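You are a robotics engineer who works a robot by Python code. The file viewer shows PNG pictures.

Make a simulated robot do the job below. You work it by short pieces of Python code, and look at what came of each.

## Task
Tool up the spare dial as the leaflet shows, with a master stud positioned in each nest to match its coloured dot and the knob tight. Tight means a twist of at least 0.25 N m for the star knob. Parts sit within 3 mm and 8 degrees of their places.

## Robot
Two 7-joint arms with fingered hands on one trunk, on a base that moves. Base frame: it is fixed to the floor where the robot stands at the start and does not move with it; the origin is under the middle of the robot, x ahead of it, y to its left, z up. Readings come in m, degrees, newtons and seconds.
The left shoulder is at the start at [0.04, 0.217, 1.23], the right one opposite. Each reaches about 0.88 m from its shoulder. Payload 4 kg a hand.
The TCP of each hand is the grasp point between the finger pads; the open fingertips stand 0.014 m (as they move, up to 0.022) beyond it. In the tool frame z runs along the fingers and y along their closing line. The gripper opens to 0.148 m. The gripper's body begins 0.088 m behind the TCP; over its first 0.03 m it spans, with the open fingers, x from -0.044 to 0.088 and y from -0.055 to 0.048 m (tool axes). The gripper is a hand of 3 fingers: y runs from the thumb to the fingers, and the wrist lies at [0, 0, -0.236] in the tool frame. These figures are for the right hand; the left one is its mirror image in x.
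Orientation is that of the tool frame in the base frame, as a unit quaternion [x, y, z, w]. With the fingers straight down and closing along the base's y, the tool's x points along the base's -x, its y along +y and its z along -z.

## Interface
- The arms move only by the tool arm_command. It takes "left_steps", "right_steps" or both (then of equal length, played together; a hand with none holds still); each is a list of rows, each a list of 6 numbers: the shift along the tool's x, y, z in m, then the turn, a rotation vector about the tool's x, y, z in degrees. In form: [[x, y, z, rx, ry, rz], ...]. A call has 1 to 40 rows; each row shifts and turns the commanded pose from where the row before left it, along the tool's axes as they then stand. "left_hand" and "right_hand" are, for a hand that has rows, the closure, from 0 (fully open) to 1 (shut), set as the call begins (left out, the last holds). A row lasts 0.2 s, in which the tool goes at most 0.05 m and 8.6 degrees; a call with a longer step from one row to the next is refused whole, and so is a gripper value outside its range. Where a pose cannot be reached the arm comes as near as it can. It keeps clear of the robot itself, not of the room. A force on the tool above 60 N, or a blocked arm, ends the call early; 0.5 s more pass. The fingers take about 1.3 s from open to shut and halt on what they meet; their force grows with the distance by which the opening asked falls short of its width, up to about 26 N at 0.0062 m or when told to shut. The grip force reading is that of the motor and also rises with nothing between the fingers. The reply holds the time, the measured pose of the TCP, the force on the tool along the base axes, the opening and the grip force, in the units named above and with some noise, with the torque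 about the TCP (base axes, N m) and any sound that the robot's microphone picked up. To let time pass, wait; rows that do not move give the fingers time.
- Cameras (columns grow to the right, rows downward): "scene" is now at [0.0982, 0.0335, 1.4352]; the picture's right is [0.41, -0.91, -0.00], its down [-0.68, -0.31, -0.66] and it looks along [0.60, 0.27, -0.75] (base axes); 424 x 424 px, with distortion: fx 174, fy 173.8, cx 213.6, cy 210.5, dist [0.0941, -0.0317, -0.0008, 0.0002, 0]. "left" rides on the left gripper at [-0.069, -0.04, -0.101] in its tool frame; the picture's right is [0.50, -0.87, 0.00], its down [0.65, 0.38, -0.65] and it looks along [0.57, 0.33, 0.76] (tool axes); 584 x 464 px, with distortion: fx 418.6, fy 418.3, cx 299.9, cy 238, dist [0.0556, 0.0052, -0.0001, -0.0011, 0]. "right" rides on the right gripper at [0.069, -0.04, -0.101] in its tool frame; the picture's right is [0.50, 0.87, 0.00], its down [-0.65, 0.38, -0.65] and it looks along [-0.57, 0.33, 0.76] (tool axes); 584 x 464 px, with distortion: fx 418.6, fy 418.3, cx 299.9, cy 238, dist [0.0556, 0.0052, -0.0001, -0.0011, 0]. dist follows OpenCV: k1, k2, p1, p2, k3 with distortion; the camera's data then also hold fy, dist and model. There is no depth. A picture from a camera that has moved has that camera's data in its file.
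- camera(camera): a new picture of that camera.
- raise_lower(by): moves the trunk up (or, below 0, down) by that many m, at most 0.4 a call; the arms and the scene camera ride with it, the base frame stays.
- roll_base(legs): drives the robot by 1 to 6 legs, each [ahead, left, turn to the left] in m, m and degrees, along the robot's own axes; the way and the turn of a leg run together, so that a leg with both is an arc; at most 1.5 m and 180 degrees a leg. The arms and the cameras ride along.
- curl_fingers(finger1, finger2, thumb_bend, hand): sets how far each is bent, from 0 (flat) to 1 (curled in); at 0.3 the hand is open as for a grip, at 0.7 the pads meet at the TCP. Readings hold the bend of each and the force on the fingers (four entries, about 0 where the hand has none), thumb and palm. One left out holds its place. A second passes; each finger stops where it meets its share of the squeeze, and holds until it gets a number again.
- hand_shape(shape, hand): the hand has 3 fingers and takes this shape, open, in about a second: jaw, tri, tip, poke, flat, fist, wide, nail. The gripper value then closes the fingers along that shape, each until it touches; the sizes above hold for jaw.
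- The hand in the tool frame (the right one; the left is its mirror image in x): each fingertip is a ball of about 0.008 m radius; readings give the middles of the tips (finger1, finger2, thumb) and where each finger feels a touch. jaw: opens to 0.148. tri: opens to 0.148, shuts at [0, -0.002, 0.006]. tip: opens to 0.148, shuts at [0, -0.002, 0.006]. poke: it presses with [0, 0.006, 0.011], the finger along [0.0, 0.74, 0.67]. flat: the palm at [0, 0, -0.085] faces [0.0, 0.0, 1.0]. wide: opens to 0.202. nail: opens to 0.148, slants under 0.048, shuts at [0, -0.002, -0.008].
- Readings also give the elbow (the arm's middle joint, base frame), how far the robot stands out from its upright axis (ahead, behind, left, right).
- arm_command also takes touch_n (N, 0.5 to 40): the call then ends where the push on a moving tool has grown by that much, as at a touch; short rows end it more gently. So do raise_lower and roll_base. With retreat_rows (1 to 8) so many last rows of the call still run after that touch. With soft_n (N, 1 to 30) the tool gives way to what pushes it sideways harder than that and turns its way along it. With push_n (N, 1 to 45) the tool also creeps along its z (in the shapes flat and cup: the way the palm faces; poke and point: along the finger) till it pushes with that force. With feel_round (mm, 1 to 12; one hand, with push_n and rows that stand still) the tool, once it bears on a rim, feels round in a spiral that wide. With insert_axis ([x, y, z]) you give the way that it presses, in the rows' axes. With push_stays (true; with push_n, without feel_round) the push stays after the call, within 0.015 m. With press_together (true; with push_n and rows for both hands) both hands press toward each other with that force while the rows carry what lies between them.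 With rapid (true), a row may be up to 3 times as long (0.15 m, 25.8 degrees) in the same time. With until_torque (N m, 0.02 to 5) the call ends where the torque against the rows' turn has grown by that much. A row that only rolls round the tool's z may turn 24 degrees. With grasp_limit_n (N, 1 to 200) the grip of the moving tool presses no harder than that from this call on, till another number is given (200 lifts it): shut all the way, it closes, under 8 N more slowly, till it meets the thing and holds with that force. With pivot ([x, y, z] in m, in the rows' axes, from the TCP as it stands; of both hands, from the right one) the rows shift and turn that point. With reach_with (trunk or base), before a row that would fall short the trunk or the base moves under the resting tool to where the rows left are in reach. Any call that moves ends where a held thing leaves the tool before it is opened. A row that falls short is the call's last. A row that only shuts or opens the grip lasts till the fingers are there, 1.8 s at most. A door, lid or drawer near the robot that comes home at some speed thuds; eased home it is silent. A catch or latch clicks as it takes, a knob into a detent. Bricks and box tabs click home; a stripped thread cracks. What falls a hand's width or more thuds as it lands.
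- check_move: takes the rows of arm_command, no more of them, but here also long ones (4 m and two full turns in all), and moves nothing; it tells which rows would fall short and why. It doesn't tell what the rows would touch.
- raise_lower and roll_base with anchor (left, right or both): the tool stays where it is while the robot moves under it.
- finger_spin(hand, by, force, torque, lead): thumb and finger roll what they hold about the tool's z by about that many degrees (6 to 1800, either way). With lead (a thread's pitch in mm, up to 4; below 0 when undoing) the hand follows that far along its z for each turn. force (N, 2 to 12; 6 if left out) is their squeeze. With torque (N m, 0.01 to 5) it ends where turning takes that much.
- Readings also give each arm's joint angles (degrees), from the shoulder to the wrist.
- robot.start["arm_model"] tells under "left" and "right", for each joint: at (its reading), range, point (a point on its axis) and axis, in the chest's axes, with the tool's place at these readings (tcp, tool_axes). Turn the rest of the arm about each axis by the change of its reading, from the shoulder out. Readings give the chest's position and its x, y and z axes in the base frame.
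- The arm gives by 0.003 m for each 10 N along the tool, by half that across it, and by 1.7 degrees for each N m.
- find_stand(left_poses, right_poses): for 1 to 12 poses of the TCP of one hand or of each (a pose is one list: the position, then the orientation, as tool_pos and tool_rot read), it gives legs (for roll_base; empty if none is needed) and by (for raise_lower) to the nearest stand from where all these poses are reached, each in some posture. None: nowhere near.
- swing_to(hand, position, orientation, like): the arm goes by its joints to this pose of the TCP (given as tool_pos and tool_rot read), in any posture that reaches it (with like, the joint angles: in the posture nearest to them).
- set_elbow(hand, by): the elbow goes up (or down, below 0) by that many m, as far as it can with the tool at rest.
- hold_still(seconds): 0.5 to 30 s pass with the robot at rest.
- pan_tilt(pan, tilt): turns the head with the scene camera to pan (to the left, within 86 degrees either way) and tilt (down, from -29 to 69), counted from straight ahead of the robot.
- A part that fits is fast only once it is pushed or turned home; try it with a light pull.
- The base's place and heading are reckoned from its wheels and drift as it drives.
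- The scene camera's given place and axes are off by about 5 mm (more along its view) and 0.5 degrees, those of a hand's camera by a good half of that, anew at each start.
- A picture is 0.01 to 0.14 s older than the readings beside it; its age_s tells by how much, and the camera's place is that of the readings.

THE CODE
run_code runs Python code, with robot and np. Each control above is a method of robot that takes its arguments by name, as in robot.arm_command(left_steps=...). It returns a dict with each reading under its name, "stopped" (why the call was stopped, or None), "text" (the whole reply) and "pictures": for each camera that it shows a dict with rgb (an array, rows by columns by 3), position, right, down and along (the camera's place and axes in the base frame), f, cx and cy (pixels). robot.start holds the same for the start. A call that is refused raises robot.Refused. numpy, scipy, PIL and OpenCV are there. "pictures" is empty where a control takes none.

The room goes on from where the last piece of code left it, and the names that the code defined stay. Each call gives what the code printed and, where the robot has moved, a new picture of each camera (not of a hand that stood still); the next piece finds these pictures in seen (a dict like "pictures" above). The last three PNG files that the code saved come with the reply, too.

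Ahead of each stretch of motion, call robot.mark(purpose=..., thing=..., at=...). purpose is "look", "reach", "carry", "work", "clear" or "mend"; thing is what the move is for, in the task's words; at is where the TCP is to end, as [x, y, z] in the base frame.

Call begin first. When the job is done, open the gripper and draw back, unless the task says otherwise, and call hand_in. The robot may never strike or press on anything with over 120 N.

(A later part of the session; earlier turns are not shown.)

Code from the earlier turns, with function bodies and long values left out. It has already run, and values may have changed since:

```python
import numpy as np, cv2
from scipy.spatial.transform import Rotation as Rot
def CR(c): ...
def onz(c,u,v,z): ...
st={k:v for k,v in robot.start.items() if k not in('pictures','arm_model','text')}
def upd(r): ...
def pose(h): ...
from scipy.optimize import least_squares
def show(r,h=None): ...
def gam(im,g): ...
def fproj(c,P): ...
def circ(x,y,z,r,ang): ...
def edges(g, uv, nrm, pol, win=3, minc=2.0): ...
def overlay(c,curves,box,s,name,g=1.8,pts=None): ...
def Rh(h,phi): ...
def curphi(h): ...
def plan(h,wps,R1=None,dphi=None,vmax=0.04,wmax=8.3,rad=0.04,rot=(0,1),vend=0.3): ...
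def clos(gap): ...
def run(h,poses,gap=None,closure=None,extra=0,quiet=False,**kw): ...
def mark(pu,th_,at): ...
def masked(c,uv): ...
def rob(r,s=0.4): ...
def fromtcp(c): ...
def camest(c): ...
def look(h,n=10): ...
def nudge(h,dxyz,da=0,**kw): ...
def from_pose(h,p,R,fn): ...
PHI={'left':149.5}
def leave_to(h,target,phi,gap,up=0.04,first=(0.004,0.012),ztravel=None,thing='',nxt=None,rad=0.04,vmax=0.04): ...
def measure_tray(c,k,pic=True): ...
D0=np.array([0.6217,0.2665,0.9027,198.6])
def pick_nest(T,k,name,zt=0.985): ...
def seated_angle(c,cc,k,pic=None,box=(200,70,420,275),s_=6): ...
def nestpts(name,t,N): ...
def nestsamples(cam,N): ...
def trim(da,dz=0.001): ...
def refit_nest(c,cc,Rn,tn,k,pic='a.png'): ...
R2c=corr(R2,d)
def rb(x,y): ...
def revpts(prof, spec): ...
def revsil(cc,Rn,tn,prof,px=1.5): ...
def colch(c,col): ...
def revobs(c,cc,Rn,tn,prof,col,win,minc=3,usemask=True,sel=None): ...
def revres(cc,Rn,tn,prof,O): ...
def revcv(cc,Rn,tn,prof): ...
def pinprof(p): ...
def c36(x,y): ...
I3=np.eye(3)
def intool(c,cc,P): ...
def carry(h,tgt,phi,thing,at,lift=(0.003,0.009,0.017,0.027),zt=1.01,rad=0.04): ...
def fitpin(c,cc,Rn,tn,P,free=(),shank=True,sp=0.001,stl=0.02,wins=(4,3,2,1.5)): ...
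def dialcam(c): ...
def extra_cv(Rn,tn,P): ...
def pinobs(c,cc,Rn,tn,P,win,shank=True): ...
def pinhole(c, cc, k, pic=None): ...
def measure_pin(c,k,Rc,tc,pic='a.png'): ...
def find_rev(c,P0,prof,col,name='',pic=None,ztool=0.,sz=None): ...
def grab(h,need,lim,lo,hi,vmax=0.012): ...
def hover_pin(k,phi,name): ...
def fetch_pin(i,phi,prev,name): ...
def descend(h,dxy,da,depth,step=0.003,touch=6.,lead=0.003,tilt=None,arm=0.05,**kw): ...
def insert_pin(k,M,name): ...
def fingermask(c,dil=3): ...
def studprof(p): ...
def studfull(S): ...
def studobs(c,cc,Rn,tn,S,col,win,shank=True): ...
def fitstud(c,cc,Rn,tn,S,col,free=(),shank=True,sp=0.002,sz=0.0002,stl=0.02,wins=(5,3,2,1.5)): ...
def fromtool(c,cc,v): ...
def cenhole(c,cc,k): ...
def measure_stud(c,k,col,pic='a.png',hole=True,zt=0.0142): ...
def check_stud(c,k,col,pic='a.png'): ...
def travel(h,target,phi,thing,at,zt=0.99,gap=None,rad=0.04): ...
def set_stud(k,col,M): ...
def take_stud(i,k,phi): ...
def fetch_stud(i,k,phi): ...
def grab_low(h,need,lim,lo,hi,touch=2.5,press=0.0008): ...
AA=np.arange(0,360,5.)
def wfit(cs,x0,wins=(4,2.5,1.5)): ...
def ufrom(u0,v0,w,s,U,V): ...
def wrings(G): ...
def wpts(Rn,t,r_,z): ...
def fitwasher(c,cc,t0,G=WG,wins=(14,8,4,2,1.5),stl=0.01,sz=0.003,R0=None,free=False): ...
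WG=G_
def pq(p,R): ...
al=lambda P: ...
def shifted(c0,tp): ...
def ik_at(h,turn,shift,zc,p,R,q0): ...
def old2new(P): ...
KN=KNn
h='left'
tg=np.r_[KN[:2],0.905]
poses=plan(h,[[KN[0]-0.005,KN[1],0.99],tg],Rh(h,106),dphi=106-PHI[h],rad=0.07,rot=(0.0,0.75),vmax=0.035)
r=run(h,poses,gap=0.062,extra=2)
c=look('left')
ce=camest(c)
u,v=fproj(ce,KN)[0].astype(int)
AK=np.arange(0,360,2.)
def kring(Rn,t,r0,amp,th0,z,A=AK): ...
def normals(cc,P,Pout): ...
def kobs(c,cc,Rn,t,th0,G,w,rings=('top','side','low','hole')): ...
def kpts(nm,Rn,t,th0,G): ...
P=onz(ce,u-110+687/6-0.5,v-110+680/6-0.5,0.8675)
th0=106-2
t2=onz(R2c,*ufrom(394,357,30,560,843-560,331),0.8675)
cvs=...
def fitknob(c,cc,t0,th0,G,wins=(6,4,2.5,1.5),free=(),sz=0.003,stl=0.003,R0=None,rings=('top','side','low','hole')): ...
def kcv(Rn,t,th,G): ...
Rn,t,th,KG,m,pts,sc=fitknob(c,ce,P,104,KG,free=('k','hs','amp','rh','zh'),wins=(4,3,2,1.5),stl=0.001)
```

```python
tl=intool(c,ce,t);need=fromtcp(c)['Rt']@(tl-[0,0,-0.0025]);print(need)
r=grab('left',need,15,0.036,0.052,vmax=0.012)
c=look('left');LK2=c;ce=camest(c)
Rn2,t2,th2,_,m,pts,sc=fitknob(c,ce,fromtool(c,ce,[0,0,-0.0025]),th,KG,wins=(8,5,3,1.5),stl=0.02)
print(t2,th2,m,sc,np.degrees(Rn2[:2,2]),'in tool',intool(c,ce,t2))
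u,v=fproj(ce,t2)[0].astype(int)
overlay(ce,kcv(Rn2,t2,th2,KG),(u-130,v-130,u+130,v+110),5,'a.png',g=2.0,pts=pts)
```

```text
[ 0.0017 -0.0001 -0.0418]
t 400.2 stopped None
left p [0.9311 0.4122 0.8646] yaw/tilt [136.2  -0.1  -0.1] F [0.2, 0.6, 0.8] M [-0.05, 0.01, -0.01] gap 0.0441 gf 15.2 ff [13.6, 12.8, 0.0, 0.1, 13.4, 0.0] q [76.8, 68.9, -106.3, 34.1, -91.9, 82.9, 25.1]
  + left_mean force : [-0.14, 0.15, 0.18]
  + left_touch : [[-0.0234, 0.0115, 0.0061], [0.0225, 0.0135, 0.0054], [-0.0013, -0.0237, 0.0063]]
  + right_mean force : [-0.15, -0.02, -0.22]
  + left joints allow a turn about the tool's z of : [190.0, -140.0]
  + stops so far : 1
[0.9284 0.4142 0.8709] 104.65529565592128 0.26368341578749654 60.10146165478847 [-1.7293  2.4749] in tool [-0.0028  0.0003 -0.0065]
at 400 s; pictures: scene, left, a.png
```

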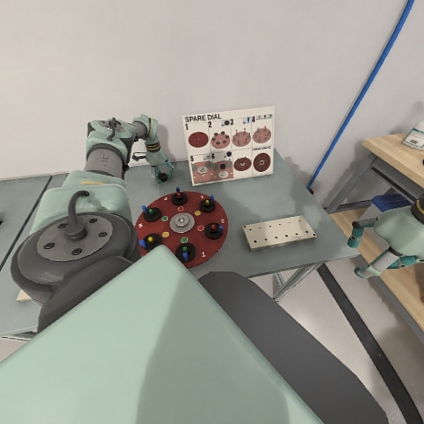

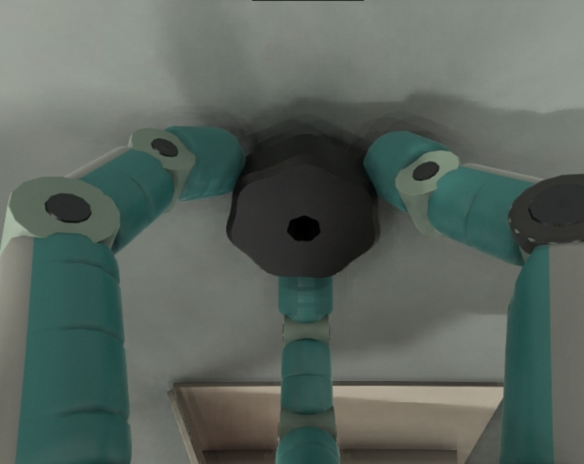

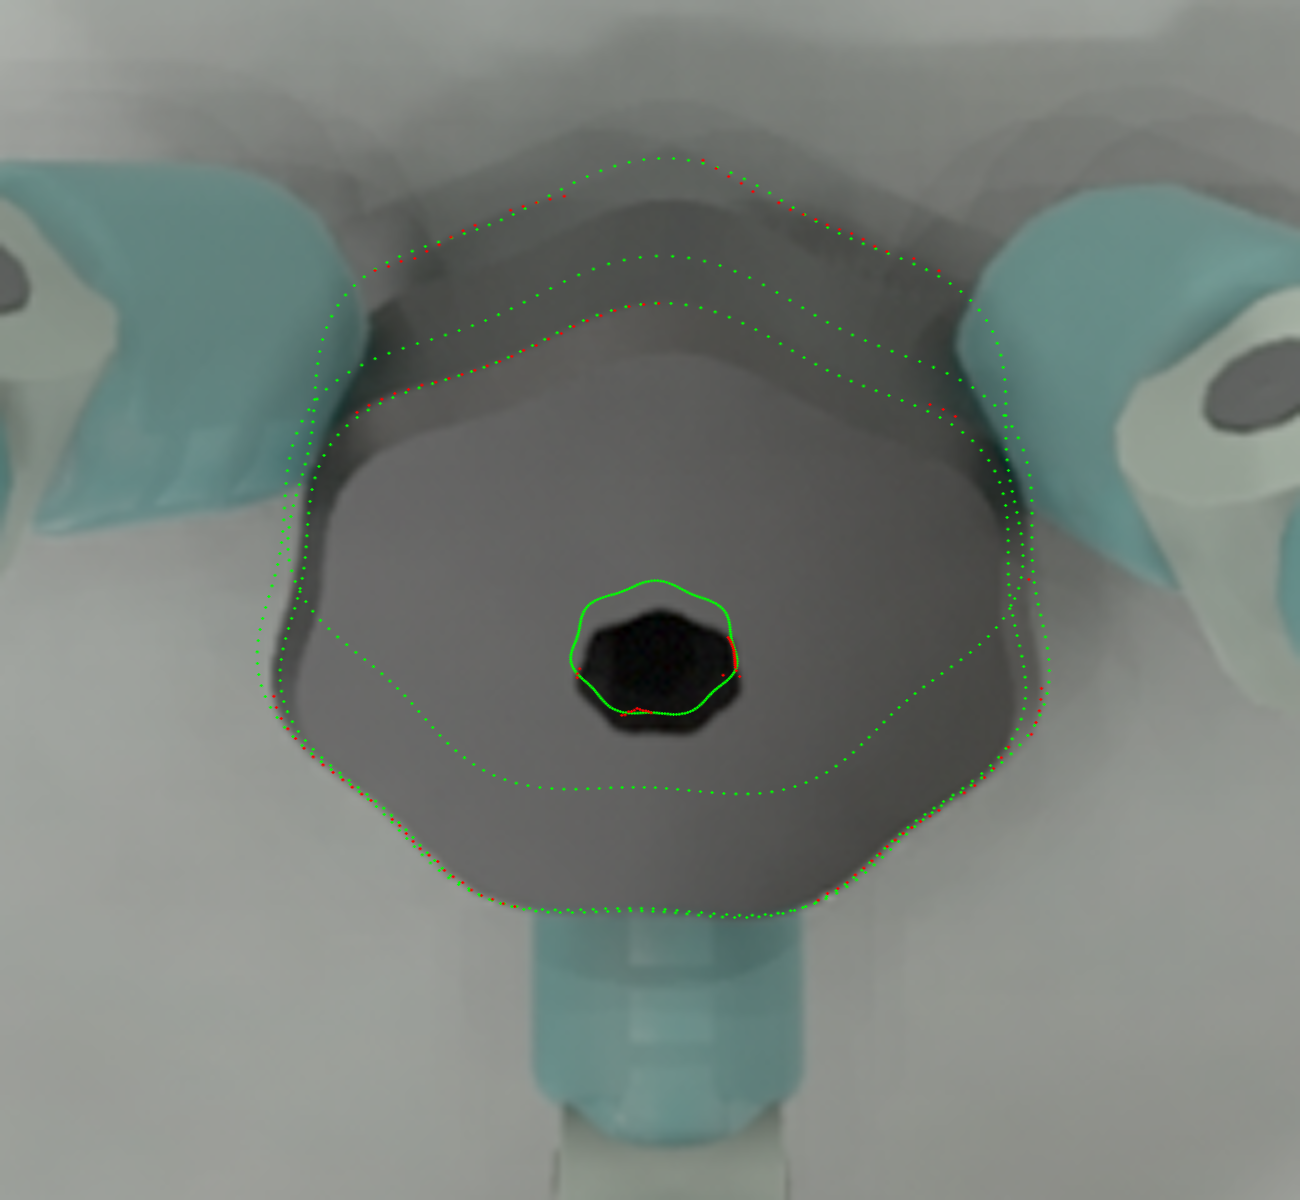

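```python
def holepx(c,u,v,w=30):
    g=np.asarray(c['rgbf'],float).mean(2)[v-w:v+w,u-w:u+w];thr=0.5*(np.percentile(g,3)+np.median(g))
    n,lab,stt,cen=cv2.connectedComponentsWithStats((g<thr).astype(np.uint8));i=1+np.argmax(stt[1:,4]);return cen[i]+[u-w,v-w],stt[i]
hp,_s=holepx(c,304,229);print(hp,_s)
P=onz(ce,*hp,0.8674)
Rn2,t2,th2,_,m,pts,sc=fitknob(c,ce,P,th,KG,wins=(3,2,1.5),stl=0.02)
print(t2,th2,m,sc,np.degrees(Rn2[:2,2]),'in tool',intool(c,ce,t2),'TCP',c['tp'])
KT=intool(c,ce,t2)
overlay(ce,kcv(Rn2,t2,th2,KG),(u-130,v-130,u+130,v+110),5,'a.png',g=2.0,pts=pts)
```

```text
[303.4852 228.3058] [ 13  17  33  25 641]
[0.9298 0.4107 0.8687] 103.73628169863541 0.12893655649931457 213.34304794381785 [-0.1645 -0.2599] in tool [ 0.0006  0.0018 -0.0043] TCP [0.9311 0.4122 0.8646]
at 400 s; pictures: a.png
```

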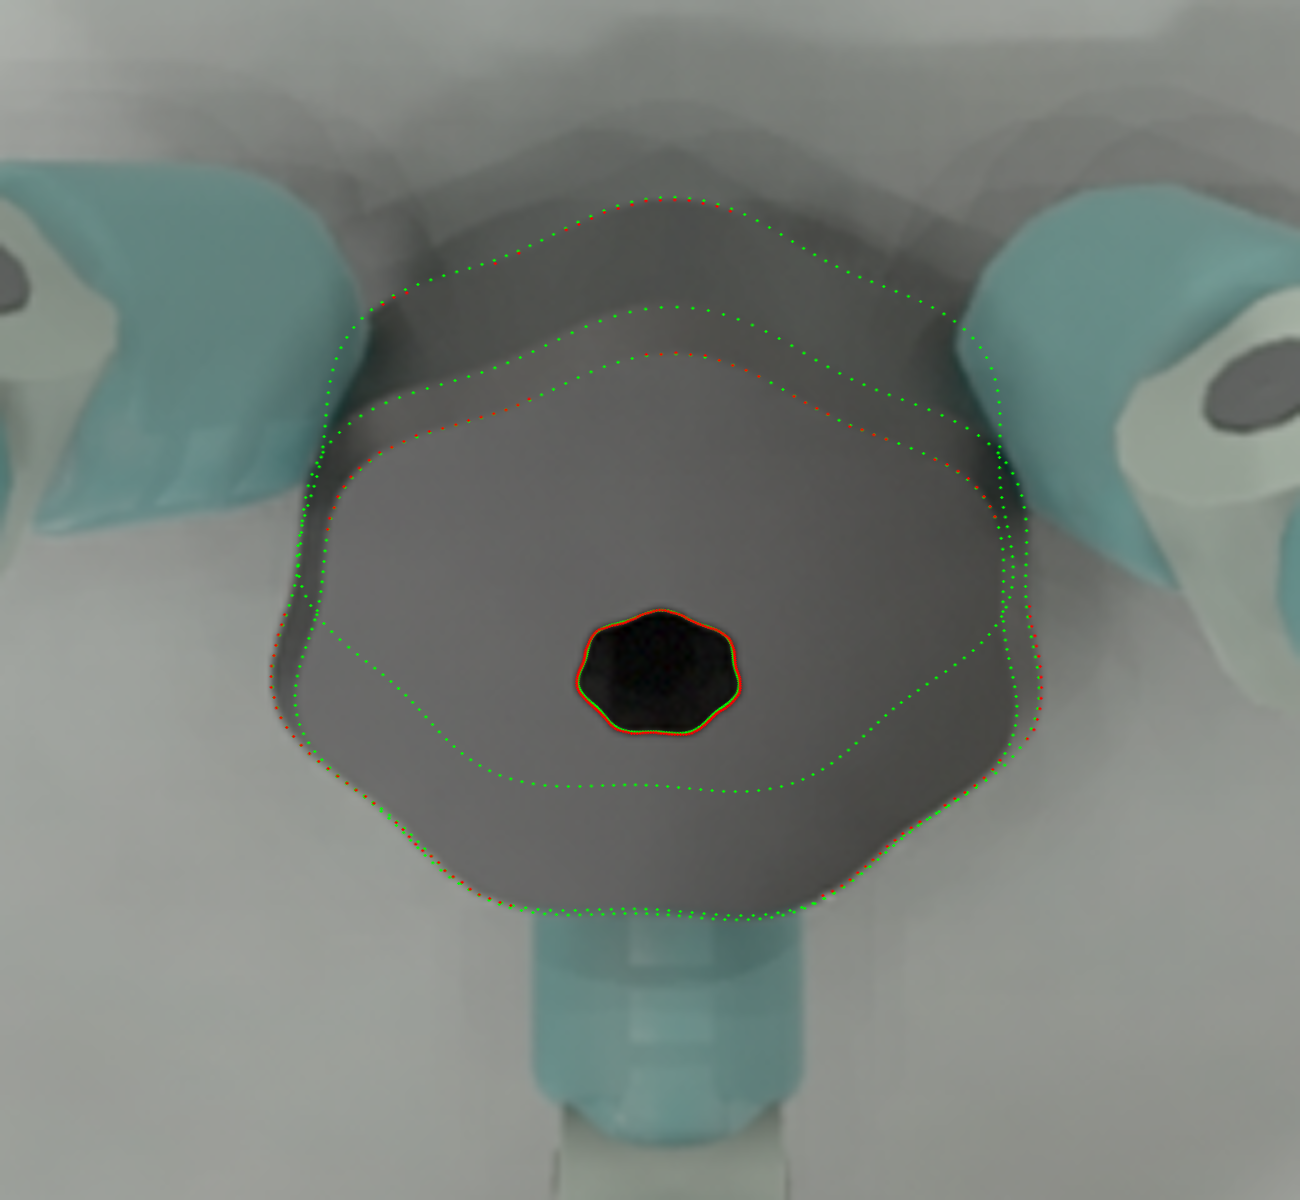

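```python
r=carry('left',np.r_[D0[:2],0.974],152,'star knob to the centre post',np.r_[D0[:2],0.955],lift=(0.002,0.008,0.018,0.032),zt=1.01,rad=0.05)
c=look('left');LK3=c;cc=dialcam(c)
def knob_in_hand(c,cc,KT,stl=0.02):
    Rt=CR(cc)@CR(c).T@fromtcp(c)['Rt'];R0_=Rt@Rot.from_euler('x',180,degrees=True).as_matrix()
    t0=fromtool(c,cc,KT);az=np.degrees(np.arctan2(*(cc['position']-t0)[1::-1]));best=None
    for dth in range(0,51,8):
        try: o=fitknob(c,cc,t0,az+dth,KG,wins=(4,3,2,1.5),stl=stl,sz=0.001)
        except Exception as ex: continue
        if best is None or o[-1]>best[-1]: best=o
    return best
Rn,t,th,_,m,pts,sc=knob_in_hand(c,cc,KT)
Rw,tw,G_,mw,ptw=fitwasher(c,cc,np.r_[D0[:2],0.9077],G=WG,stl=0.002,sz=0.001,wins=(5,3,2,1.5))
HK=0.0275;bot=t+Rn@[0,0,-HK]
print('knob',t,th,m,sc,'tilt',np.degrees(Rn[:2,2]),'in tool',intool(c,cc,t),'need',(D0[:2]-bot[:2])*1000,'bottom over post',bot[2]-0.933)
print('washer',(tw[:2]-D0[:2])*1000,tw[2],mw)
overlay(cc,kcv(Rn,t,th,KG)+[wpts(I3,tw,r_,z) for r_,z,_ in wrings(G_)]+[circ(*D0[:2],0.933,0.005,AA)],(150,20,460,300),4,'a.png',g=1.8,pts=np.r_[pts,ptw])
```

```text
t 405.0 stopped None
left p [0.6257 0.2516 0.9735] yaw/tilt [-178.2   -0.1    0.1] F [0.1, -0.6, -0.2] M [-0.01, -0.03, -0.01] gap 0.0441 gf 15.4 ff [14.1, 12.6, 0.1, 0.0, 14.7, 0.1] q [114.7, 94.9, -117.9, 139.0, -129.0, 108.7, 142.4]
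  + left_mean force : [0.03, 0.0, -0.36]
  + left_touch : [[-0.0231, 0.0119, 0.0058], [0.0221, 0.0132, 0.0058], [-0.0011, -0.0237, 0.0067]]
  + right_mean force : [-0.07, 0.12, -0.16]
  + left joints allow a turn about the tool's z of : [310.0, -30.0]
  + stops so far : 1
dial fit n 82 med 0.12 cam shift mm [-1.  -0.8  0.7] rot [-0.13 -0.2   0.16] sd [0.1  0.08 0.04]
knob [0.6257 0.2485 0.9764] 201.29500753379617 0.20886032893471151 168.8096137109345 tilt [-0.4956 -0.1625] in tool [ 0.0013  0.0019 -0.0034] need [0.1448 0.1634] bottom over post 0.015889945433356645
washer [0.4661 0.8081] 0.9078429370163159 0.2072398216167075
at 405 s; pictures: scene, left, a.png
```

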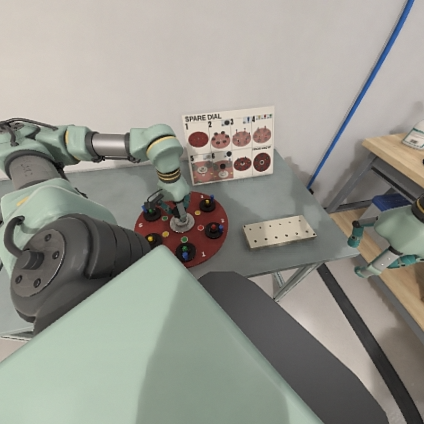

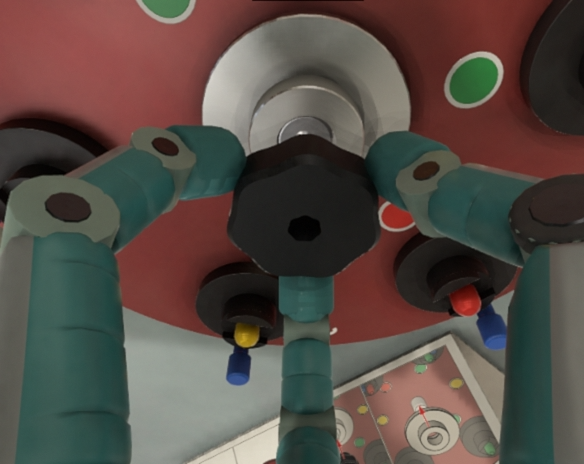

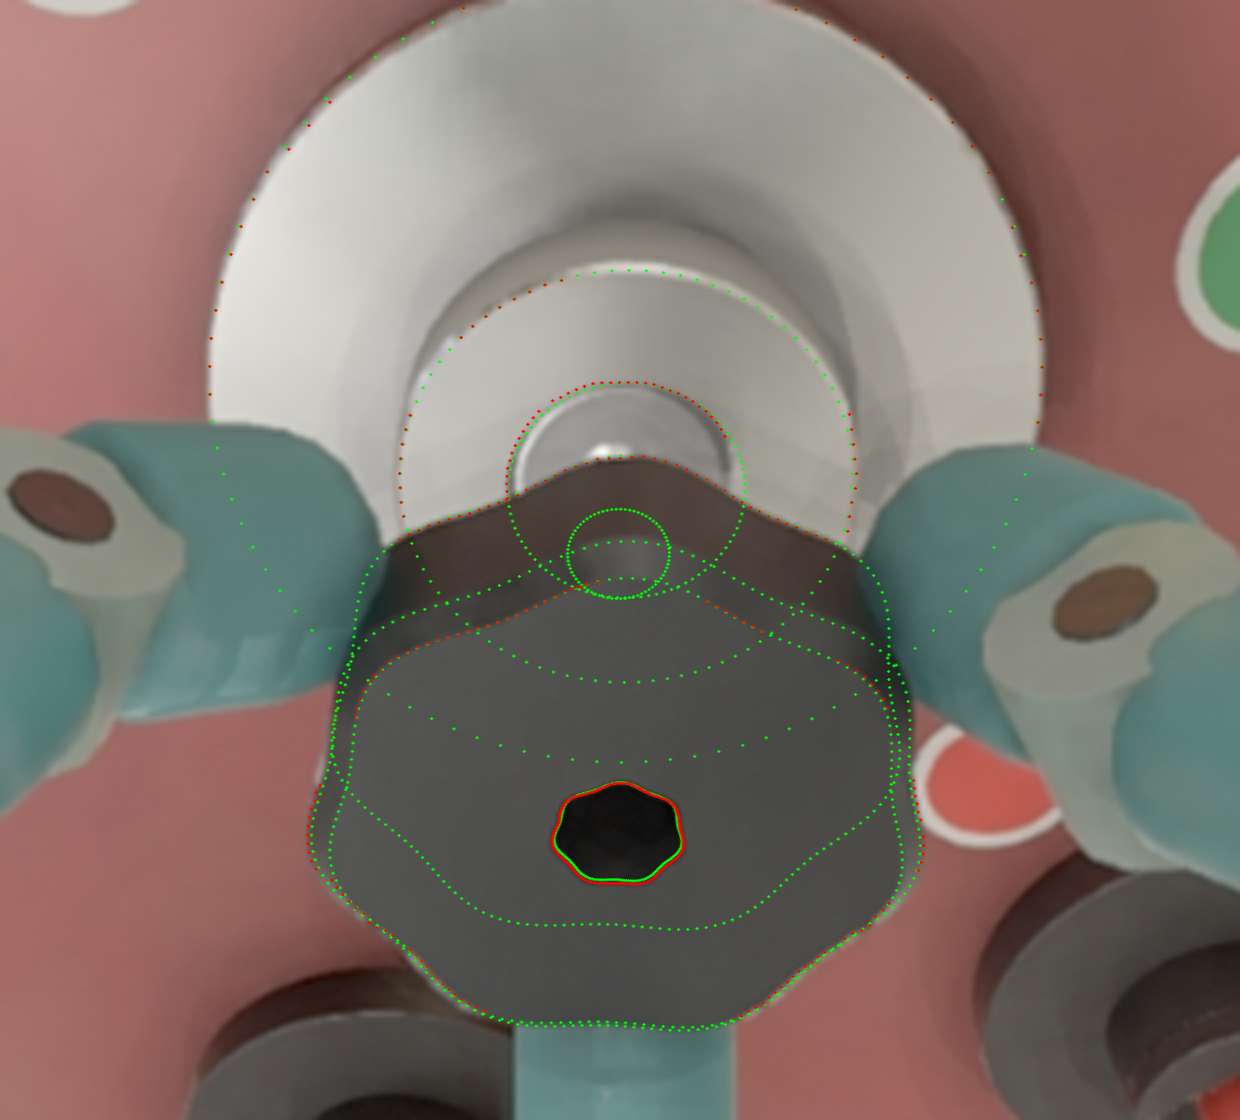

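```python
mark('carry','star knob onto the post',np.r_[D0[:2],0.955])
r=descend('left',[0.0004,0.0],0,0.026,step=0.0026,touch=3)
def kstate(pic='a.png'):
    global KT
    c=look('left');cc=dialcam(c)
    Rn,t,th,_,m,pts,sc=knob_in_hand(c,cc,KT);KT=intool(c,cc,t);bot=t+Rn@[0,0,-HK]
    print('knob top z %.4f'%t[2],'lobe %.1f'%(th%(360/7)),'fit %.2f %.0f'%(m,sc),'tilt',np.degrees(Rn[:2,2]).round(1),'in tool',(KT*1000).round(1),'top off',((t[:2]-D0[:2])*1000).round(1),'bottom off',((bot[:2]-D0[:2])*1000).round(1),'phi %.1f'%curphi('left'))
    if pic: overlay(cc,kcv(Rn,t,th,KG)+[circ(D0[0]+0.0005,D0[1]+0.0007,0.9077,WG['rf'],AA)],(150,20,460,300),4,pic,g=1.8,pts=pts)
    return c,cc,t,th
o=kstate()
```

```text
t 407.8 stopped stopped in row 10 (left hand): the force on the tool changed by as much as was asked; the commanded pose now lies on the row's line, as far along as the tool got
left p [0.6265 0.251  0.9499] yaw/tilt [-178.2   -0.1    0.1] F [1.4, -1.1, -0.4] M [-0.01, -0.01, -0.04] gap 0.044 gf 15.2 ff [14.1, 13.5, 0.1, 0.0, 15.3, 0.0] q [111.6, 94.4, -120.7, 138.3, -130.3, 102.8, 145.3]
  + left_touch : [[-0.0217, 0.0123, 0.0068], [0.0227, 0.0118, 0.0044], [-0.002, -0.0238, 0.0059]]
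  + left joints allow a turn about the tool's z of : [310.0, -20.0]
  + stops so far : 1
  + stopped in row 10 (left hand) : the force on the tool changed by as much as was asked; the commanded pose now lies on the row's line, as far along as the tool got
dial fit n 103 med 0.16 cam shift mm [-0.9 -1.1  0.2] rot [-0.04 -0.14  0.16] sd [0.1  0.06 0.04]
knob top z 0.9534 lobe 46.9 fit 0.22 173 tilt [-0.3  0.4] in tool [ 1.3  1.8 -3.7] top off [ 1.  -0.6] bottom off [ 1.1 -0.8] phi 151.7
at 408 s; pictures: scene, left, a.png
```

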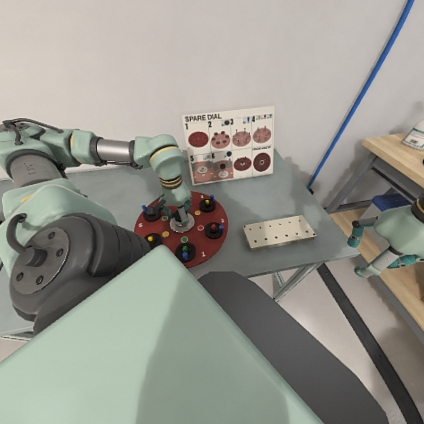

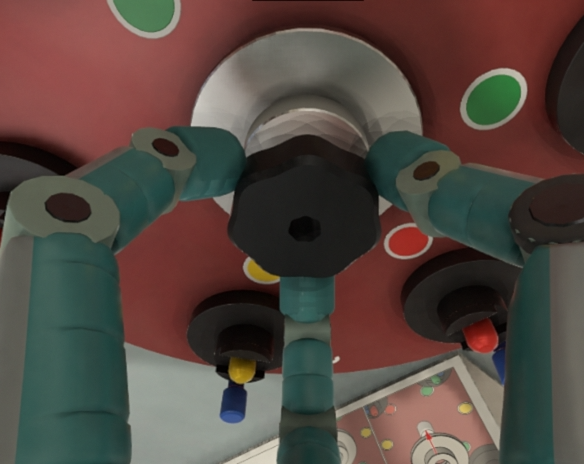

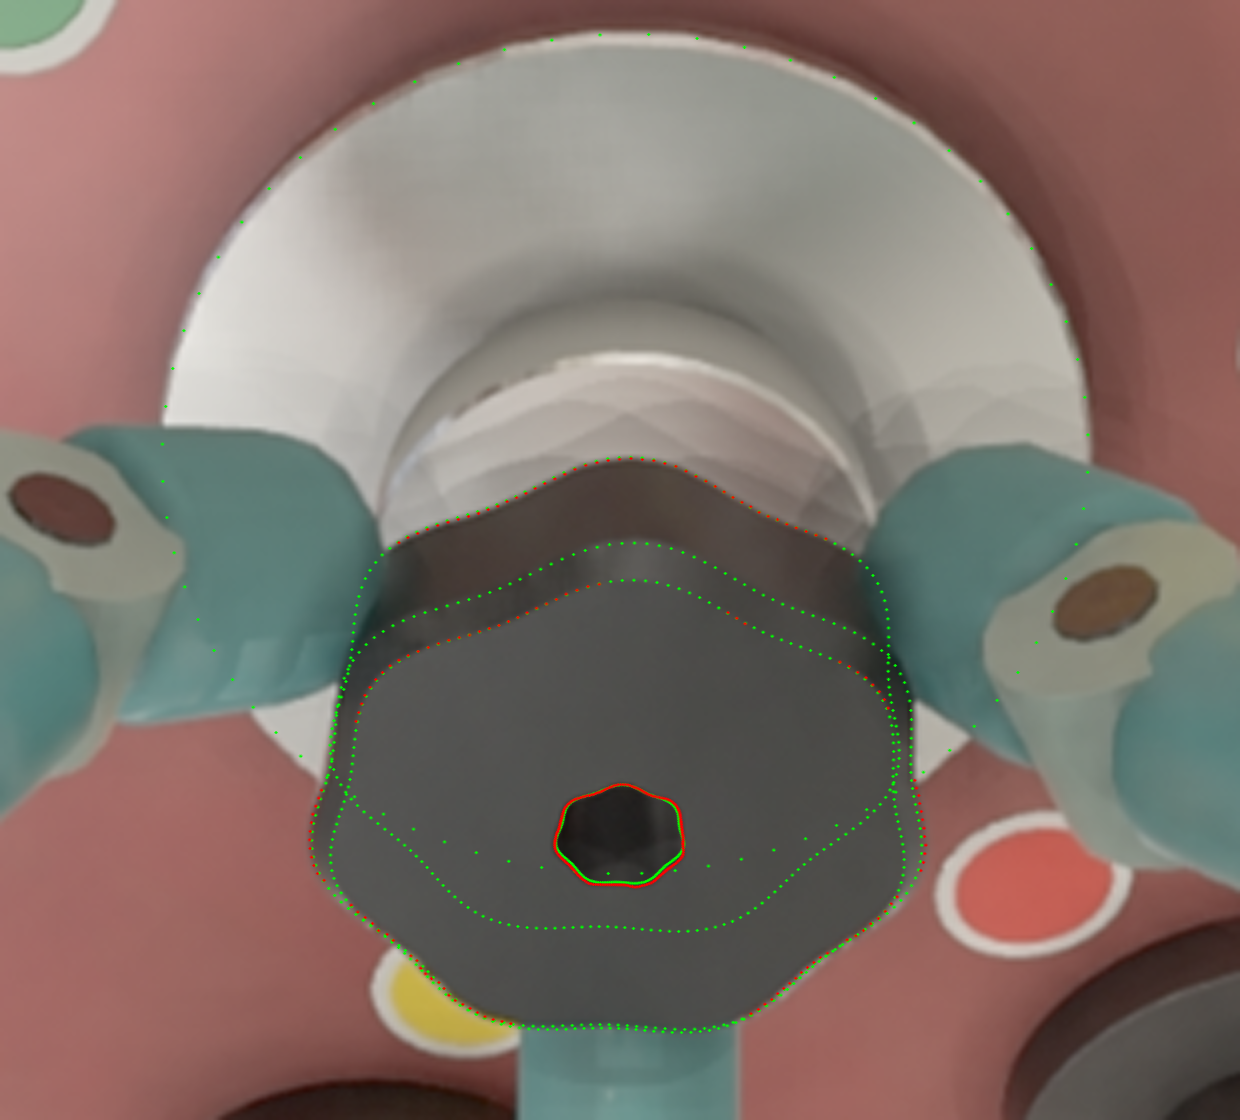

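```python
mark('work','star knob',pose('left')[0])
angs=[6,10,14]+[18]*14+[12,6]
print(sum(angs))
r=robot.arm_command(left_steps=[[0,0,0,0,0,a] for a in angs],push_n=4,until_torque=0.2,pivot=[0.0002,0.0012,0.01]);upd(r);show(r,'left')
o=kstate()
```

```text
300
t 412.2 stopped None
left p [0.6257 0.2513 0.9486] yaw/tilt [-118.    -0.2   -0. ] F [2.9, 0.5, 4.5] M [0.02, 0.01, 0.01] gap 0.0441 gf 15.2 ff [15.2, 14.4, 0.1, 0.1, 14.6, 0.0] q [81.7, 93.7, -92.9, 138.2, -128.4, 98.6, -152.3]
  + left_touch : [[-0.0235, 0.0122, 0.0054], [0.0221, 0.0124, 0.0051], [-0.0004, -0.0242, 0.0054]]
  + left joints allow a turn about the tool's z of : [20.0, -320.0]
  + stops so far : 1
dial fit n 107 med 0.20 cam shift mm [-0.8 -2.3 -0.6] rot [ 0.06 -0.23  0.3 ] sd [0.09 0.06 0.03]
knob top z 0.9519 lobe 4.5 fit 0.24 156 tilt [-0.3 -0.2] in tool [ 1.1  1.7 -3.9] top off [1.1 0.7] bottom off [1.2 0.8] phi -148.1
at 412 s; pictures: scene, left, a.png
```

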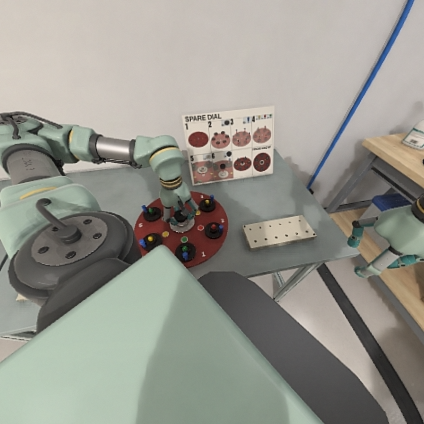

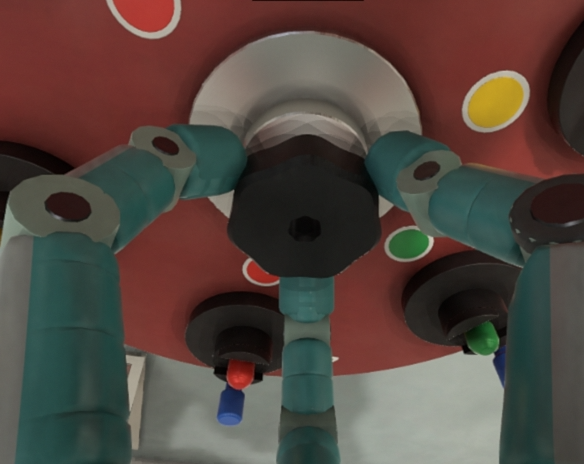

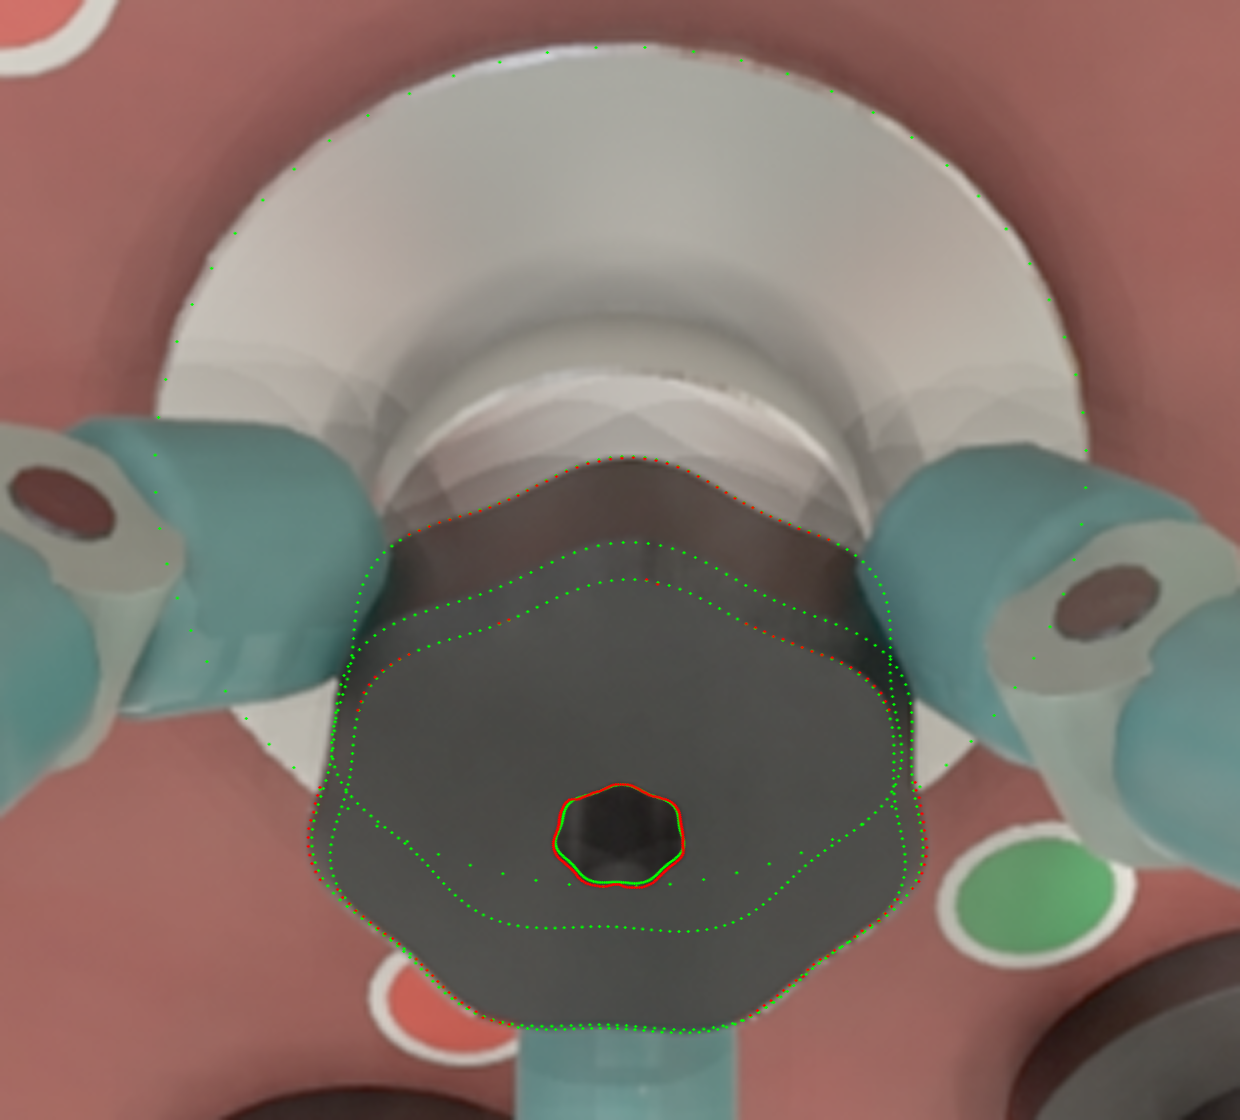

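```python
PIV=[0.0002,0.0012,0.01]
def ramp(total,vmax=23.5,head=(12,),tail=(10,)):
    rest=total-sum(head)-sum(tail);n=int(np.ceil(rest/vmax));return list(head)+[rest/n]*n+list(tail)
def rewind(q7to=163,lift=0.0015,dxy=(0,0)):
    q7=st['left_joint angles'][6];p,R=pose('left');d=R.inv().apply([dxy[0],dxy[1],lift])
    mark('reach','star knob',p)
    r=robot.arm_command(left_steps=[[*d,0,0,0]]+[[0,0,0,0,0,-a] for a in ramp(q7to-q7)],left_hand=clos(0.057),pivot=PIV);upd(r);show(r,'left');return r
def stroke(q7to=-163,lim=8,tq=0.15,vmax=20):
    q7=st['left_joint angles'][6];mark('work','star knob',pose('left')[0])
    r=robot.arm_command(left_steps=[[0]*6],left_hand=1.0,grasp_limit_n=lim);upd(r)
    assert 0.04<r['left_finger_gap']<0.05,r['left_finger_gap']
    r=robot.arm_command(left_steps=[[0,0,0,0,0,a] for a in ramp(q7-q7to,vmax,head=(8,14))],push_n=2,until_torque=tq,pivot=PIV);upd(r);show(r,'left');return r
r=rewind(lift=0.0025,dxy=(0.0003,0))
assert not r['stopped']
o=kstate('b.png')
```

```text
t 416.1 stopped None
left p [0.6264 0.2509 0.9488] yaw/tilt [-162.8    0.1   -0. ] F [0.4, 0.1, -0.7] M [0.02, -0.01, -0.02] gap 0.0568 gf 0.2 ff [0.0, 0.1, 0.0, 0.0, 0.0, 0.0] q [78.8, 93.9, -89.5, 138.2, -127.9, 99.0, 162.5]
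  + left joints allow a turn about the tool's z of : [330.0, -10.0]
  + stops so far : 1
dial fit n 98 med 0.09 cam shift mm [-1.4 -0.7  0.2] rot [-0.09 -0.28  0.03] sd [0.12 0.08 0.04]
knob top z 0.9523 lobe 4.4 fit 0.21 174 tilt [-0.2 -0.1] in tool [ 1.4  2.4 -3.2] top off [ 0.9 -0.3] bottom off [ 1.  -0.2] phi 167.1
at 416 s; pictures: scene, left, b.png
```

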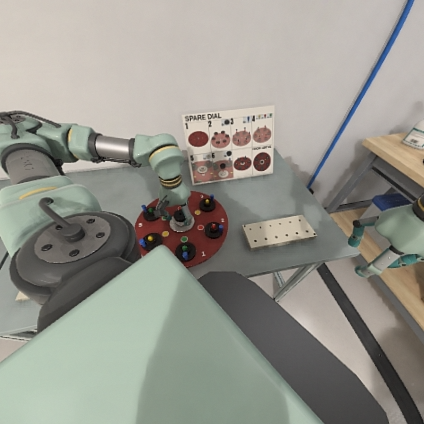

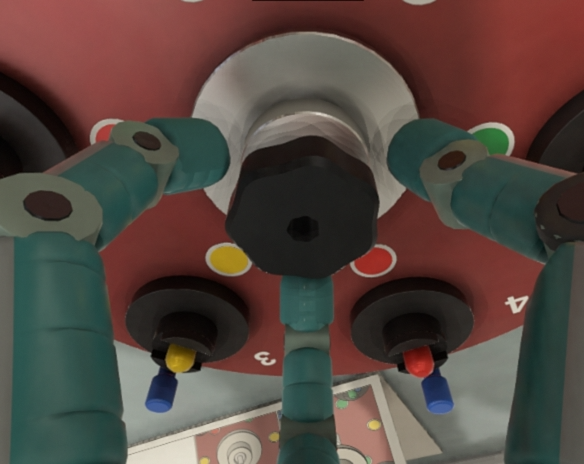

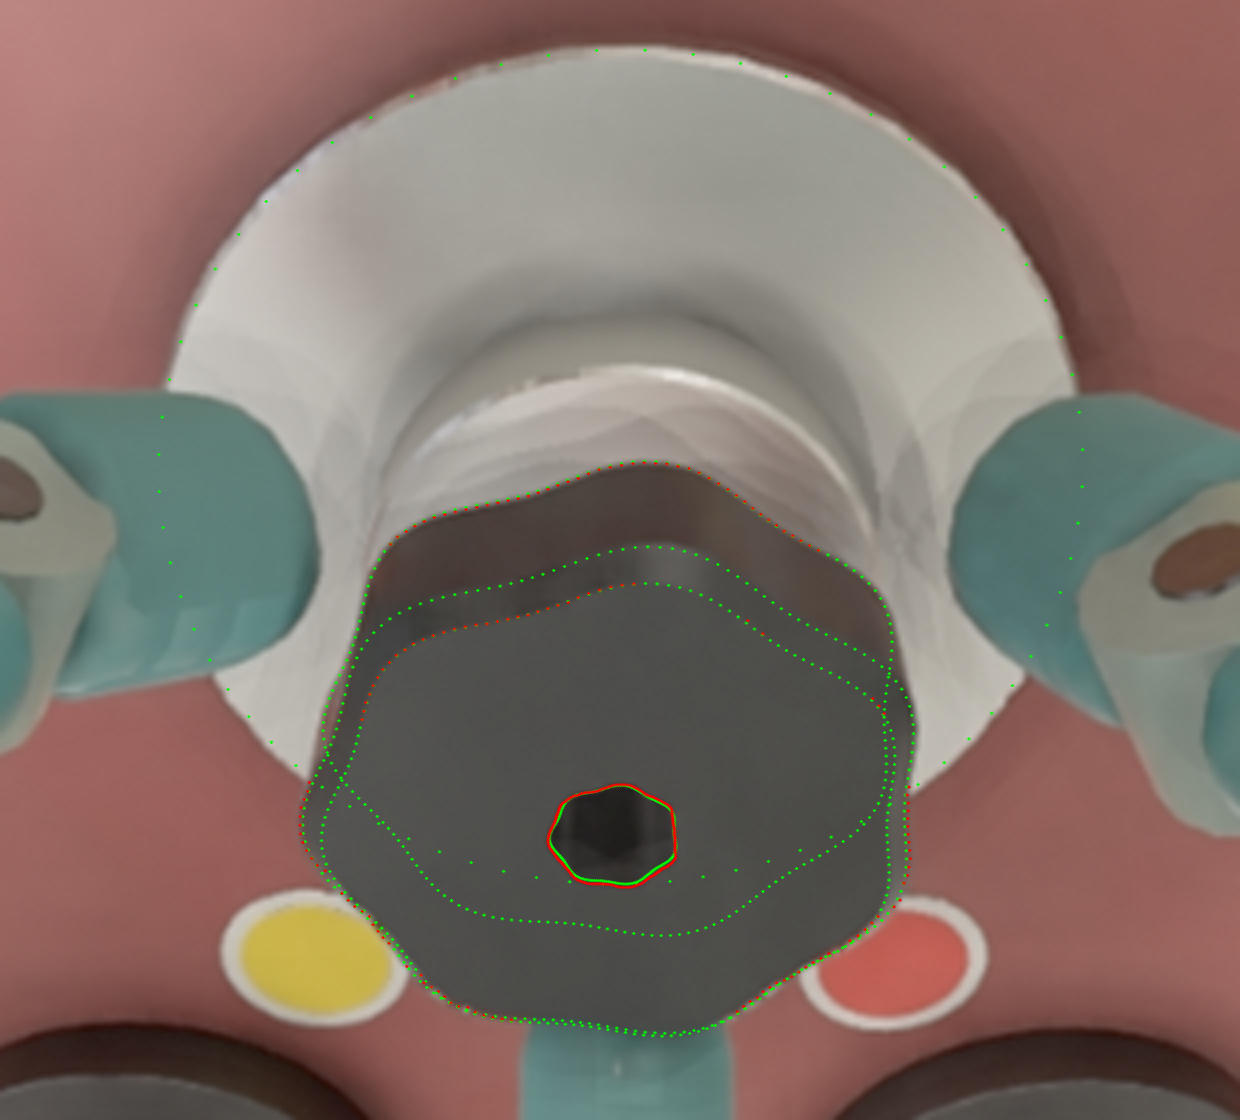

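```python
PIV=[0.0005,0.0017,0.01]
r=stroke()
o=kstate()
```

```text
t 421.8 stopped None
left p [0.6265 0.2506 0.9484] yaw/tilt [-128.4    0.     0.1] F [1.4, 1.7, 2.8] M [-0.02, 0.05, 0.03] gap 0.0458 gf 8.1 ff [8.3, 7.0, 0.0, 0.1, 7.9, 0.0] q [55.5, 93.9, -67.8, 138.2, -126.9, 96.2, -161.2]
  + left_touch : [[-0.0214, 0.0124, 0.0063], [0.0231, 0.0128, 0.005], [-0.0011, -0.0239, 0.0063]]
  + left joints allow a turn about the tool's z of : [10.0, -330.0]
  + stops so far : 1
dial fit n 96 med 0.20 cam shift mm [-1.8 -1.7 -0.4] rot [-0.02 -0.14  0.39] sd [0.08 0.05 0.03]
knob top z 0.9508 lobe 39.4 fit 0.24 144 tilt [ 0.1 -0.3] in tool [ 1.2  1.8 -3.5] top off [1.  0.4] bottom off [1.  0.5] phi -158.5
at 422 s; pictures: scene, left, a.png
```

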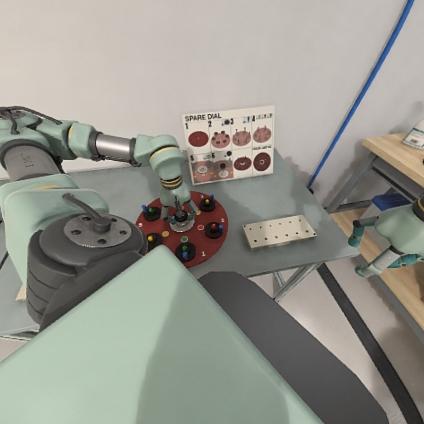

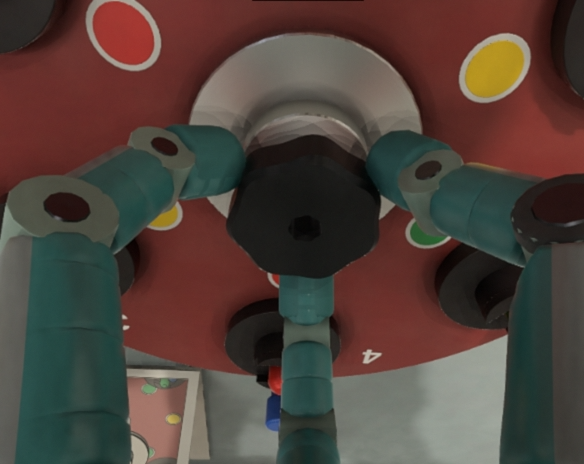

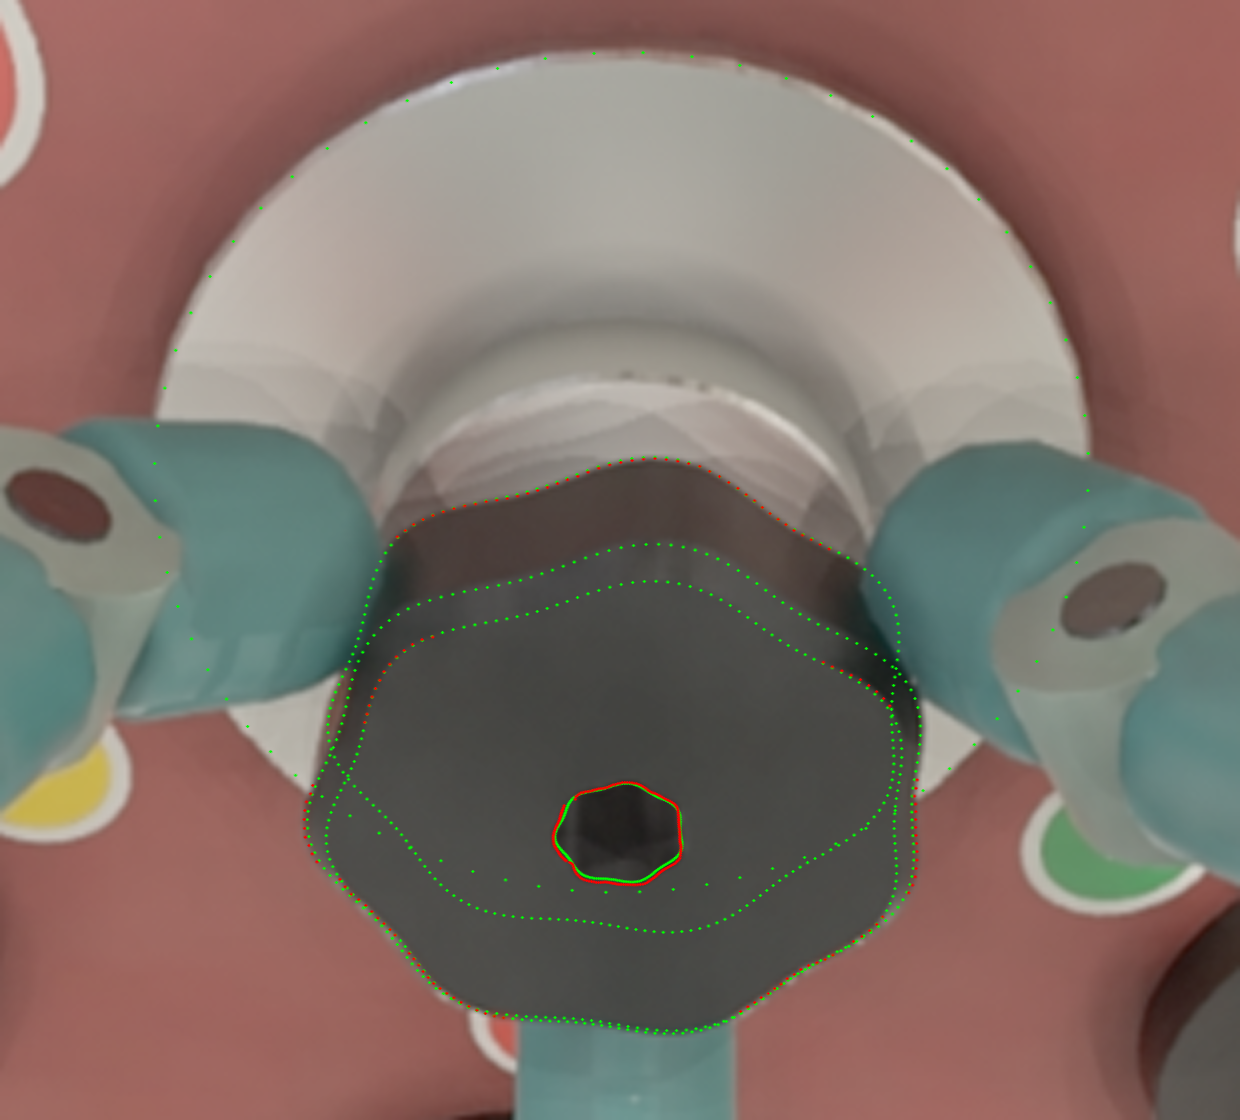

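```python
r=rewind(lift=0.001,dxy=(0.0002,0.0002));assert not r['stopped']
r=stroke()
o=kstate()
```

```text
t 425.7 stopped None
left p [0.6253 0.2513 0.9462] yaw/tilt [-164.     0.     0.1] F [-0.6, -0.5, -0.9] M [0.0, -0.01, -0.03] gap 0.0575 gf 0.0 ff [0.0, 0.1, 0.0, 0.0, 0.1, 0.1] q [61.1, 94.0, -72.9, 138.4, -127.3, 96.9, 162.7]
  + left joints allow a turn about the tool's z of : [330.0, -10.0]
  + stops so far : 1
t 431.4 stopped None
left p [0.6254 0.2506 0.9449] yaw/tilt [-129.9    0.    -0. ] F [-1.7, 0.4, 2.3] M [-0.07, 0.01, 0.02] gap 0.0459 gf 7.7 ff [7.3, 6.3, 0.1, 0.1, 7.1, 0.0] q [40.4, 94.7, -53.9, 138.3, -126.0, 93.6, -161.4]
  + left_touch : [[-0.0223, 0.0113, 0.0062], [0.0236, 0.013, 0.0056], [0.001, -0.0237, 0.0057]]
  + left joints allow a turn about the tool's z of : [10.0, -330.0]
  + stops so far : 1
dial fit n 98 med 0.20 cam shift mm [-1.4 -1.6  0.1] rot [ 0.1  -0.24  0.43] sd [0.08 0.05 0.03]
knob top z 0.9495 lobe 24.2 fit 0.21 136 tilt [-0.  -0.1] in tool [ 1.5  2.3 -4.2] top off [1.  0.5] bottom off [1.  0.5] phi -160.0
at 431 s; pictures: scene, a.png
```

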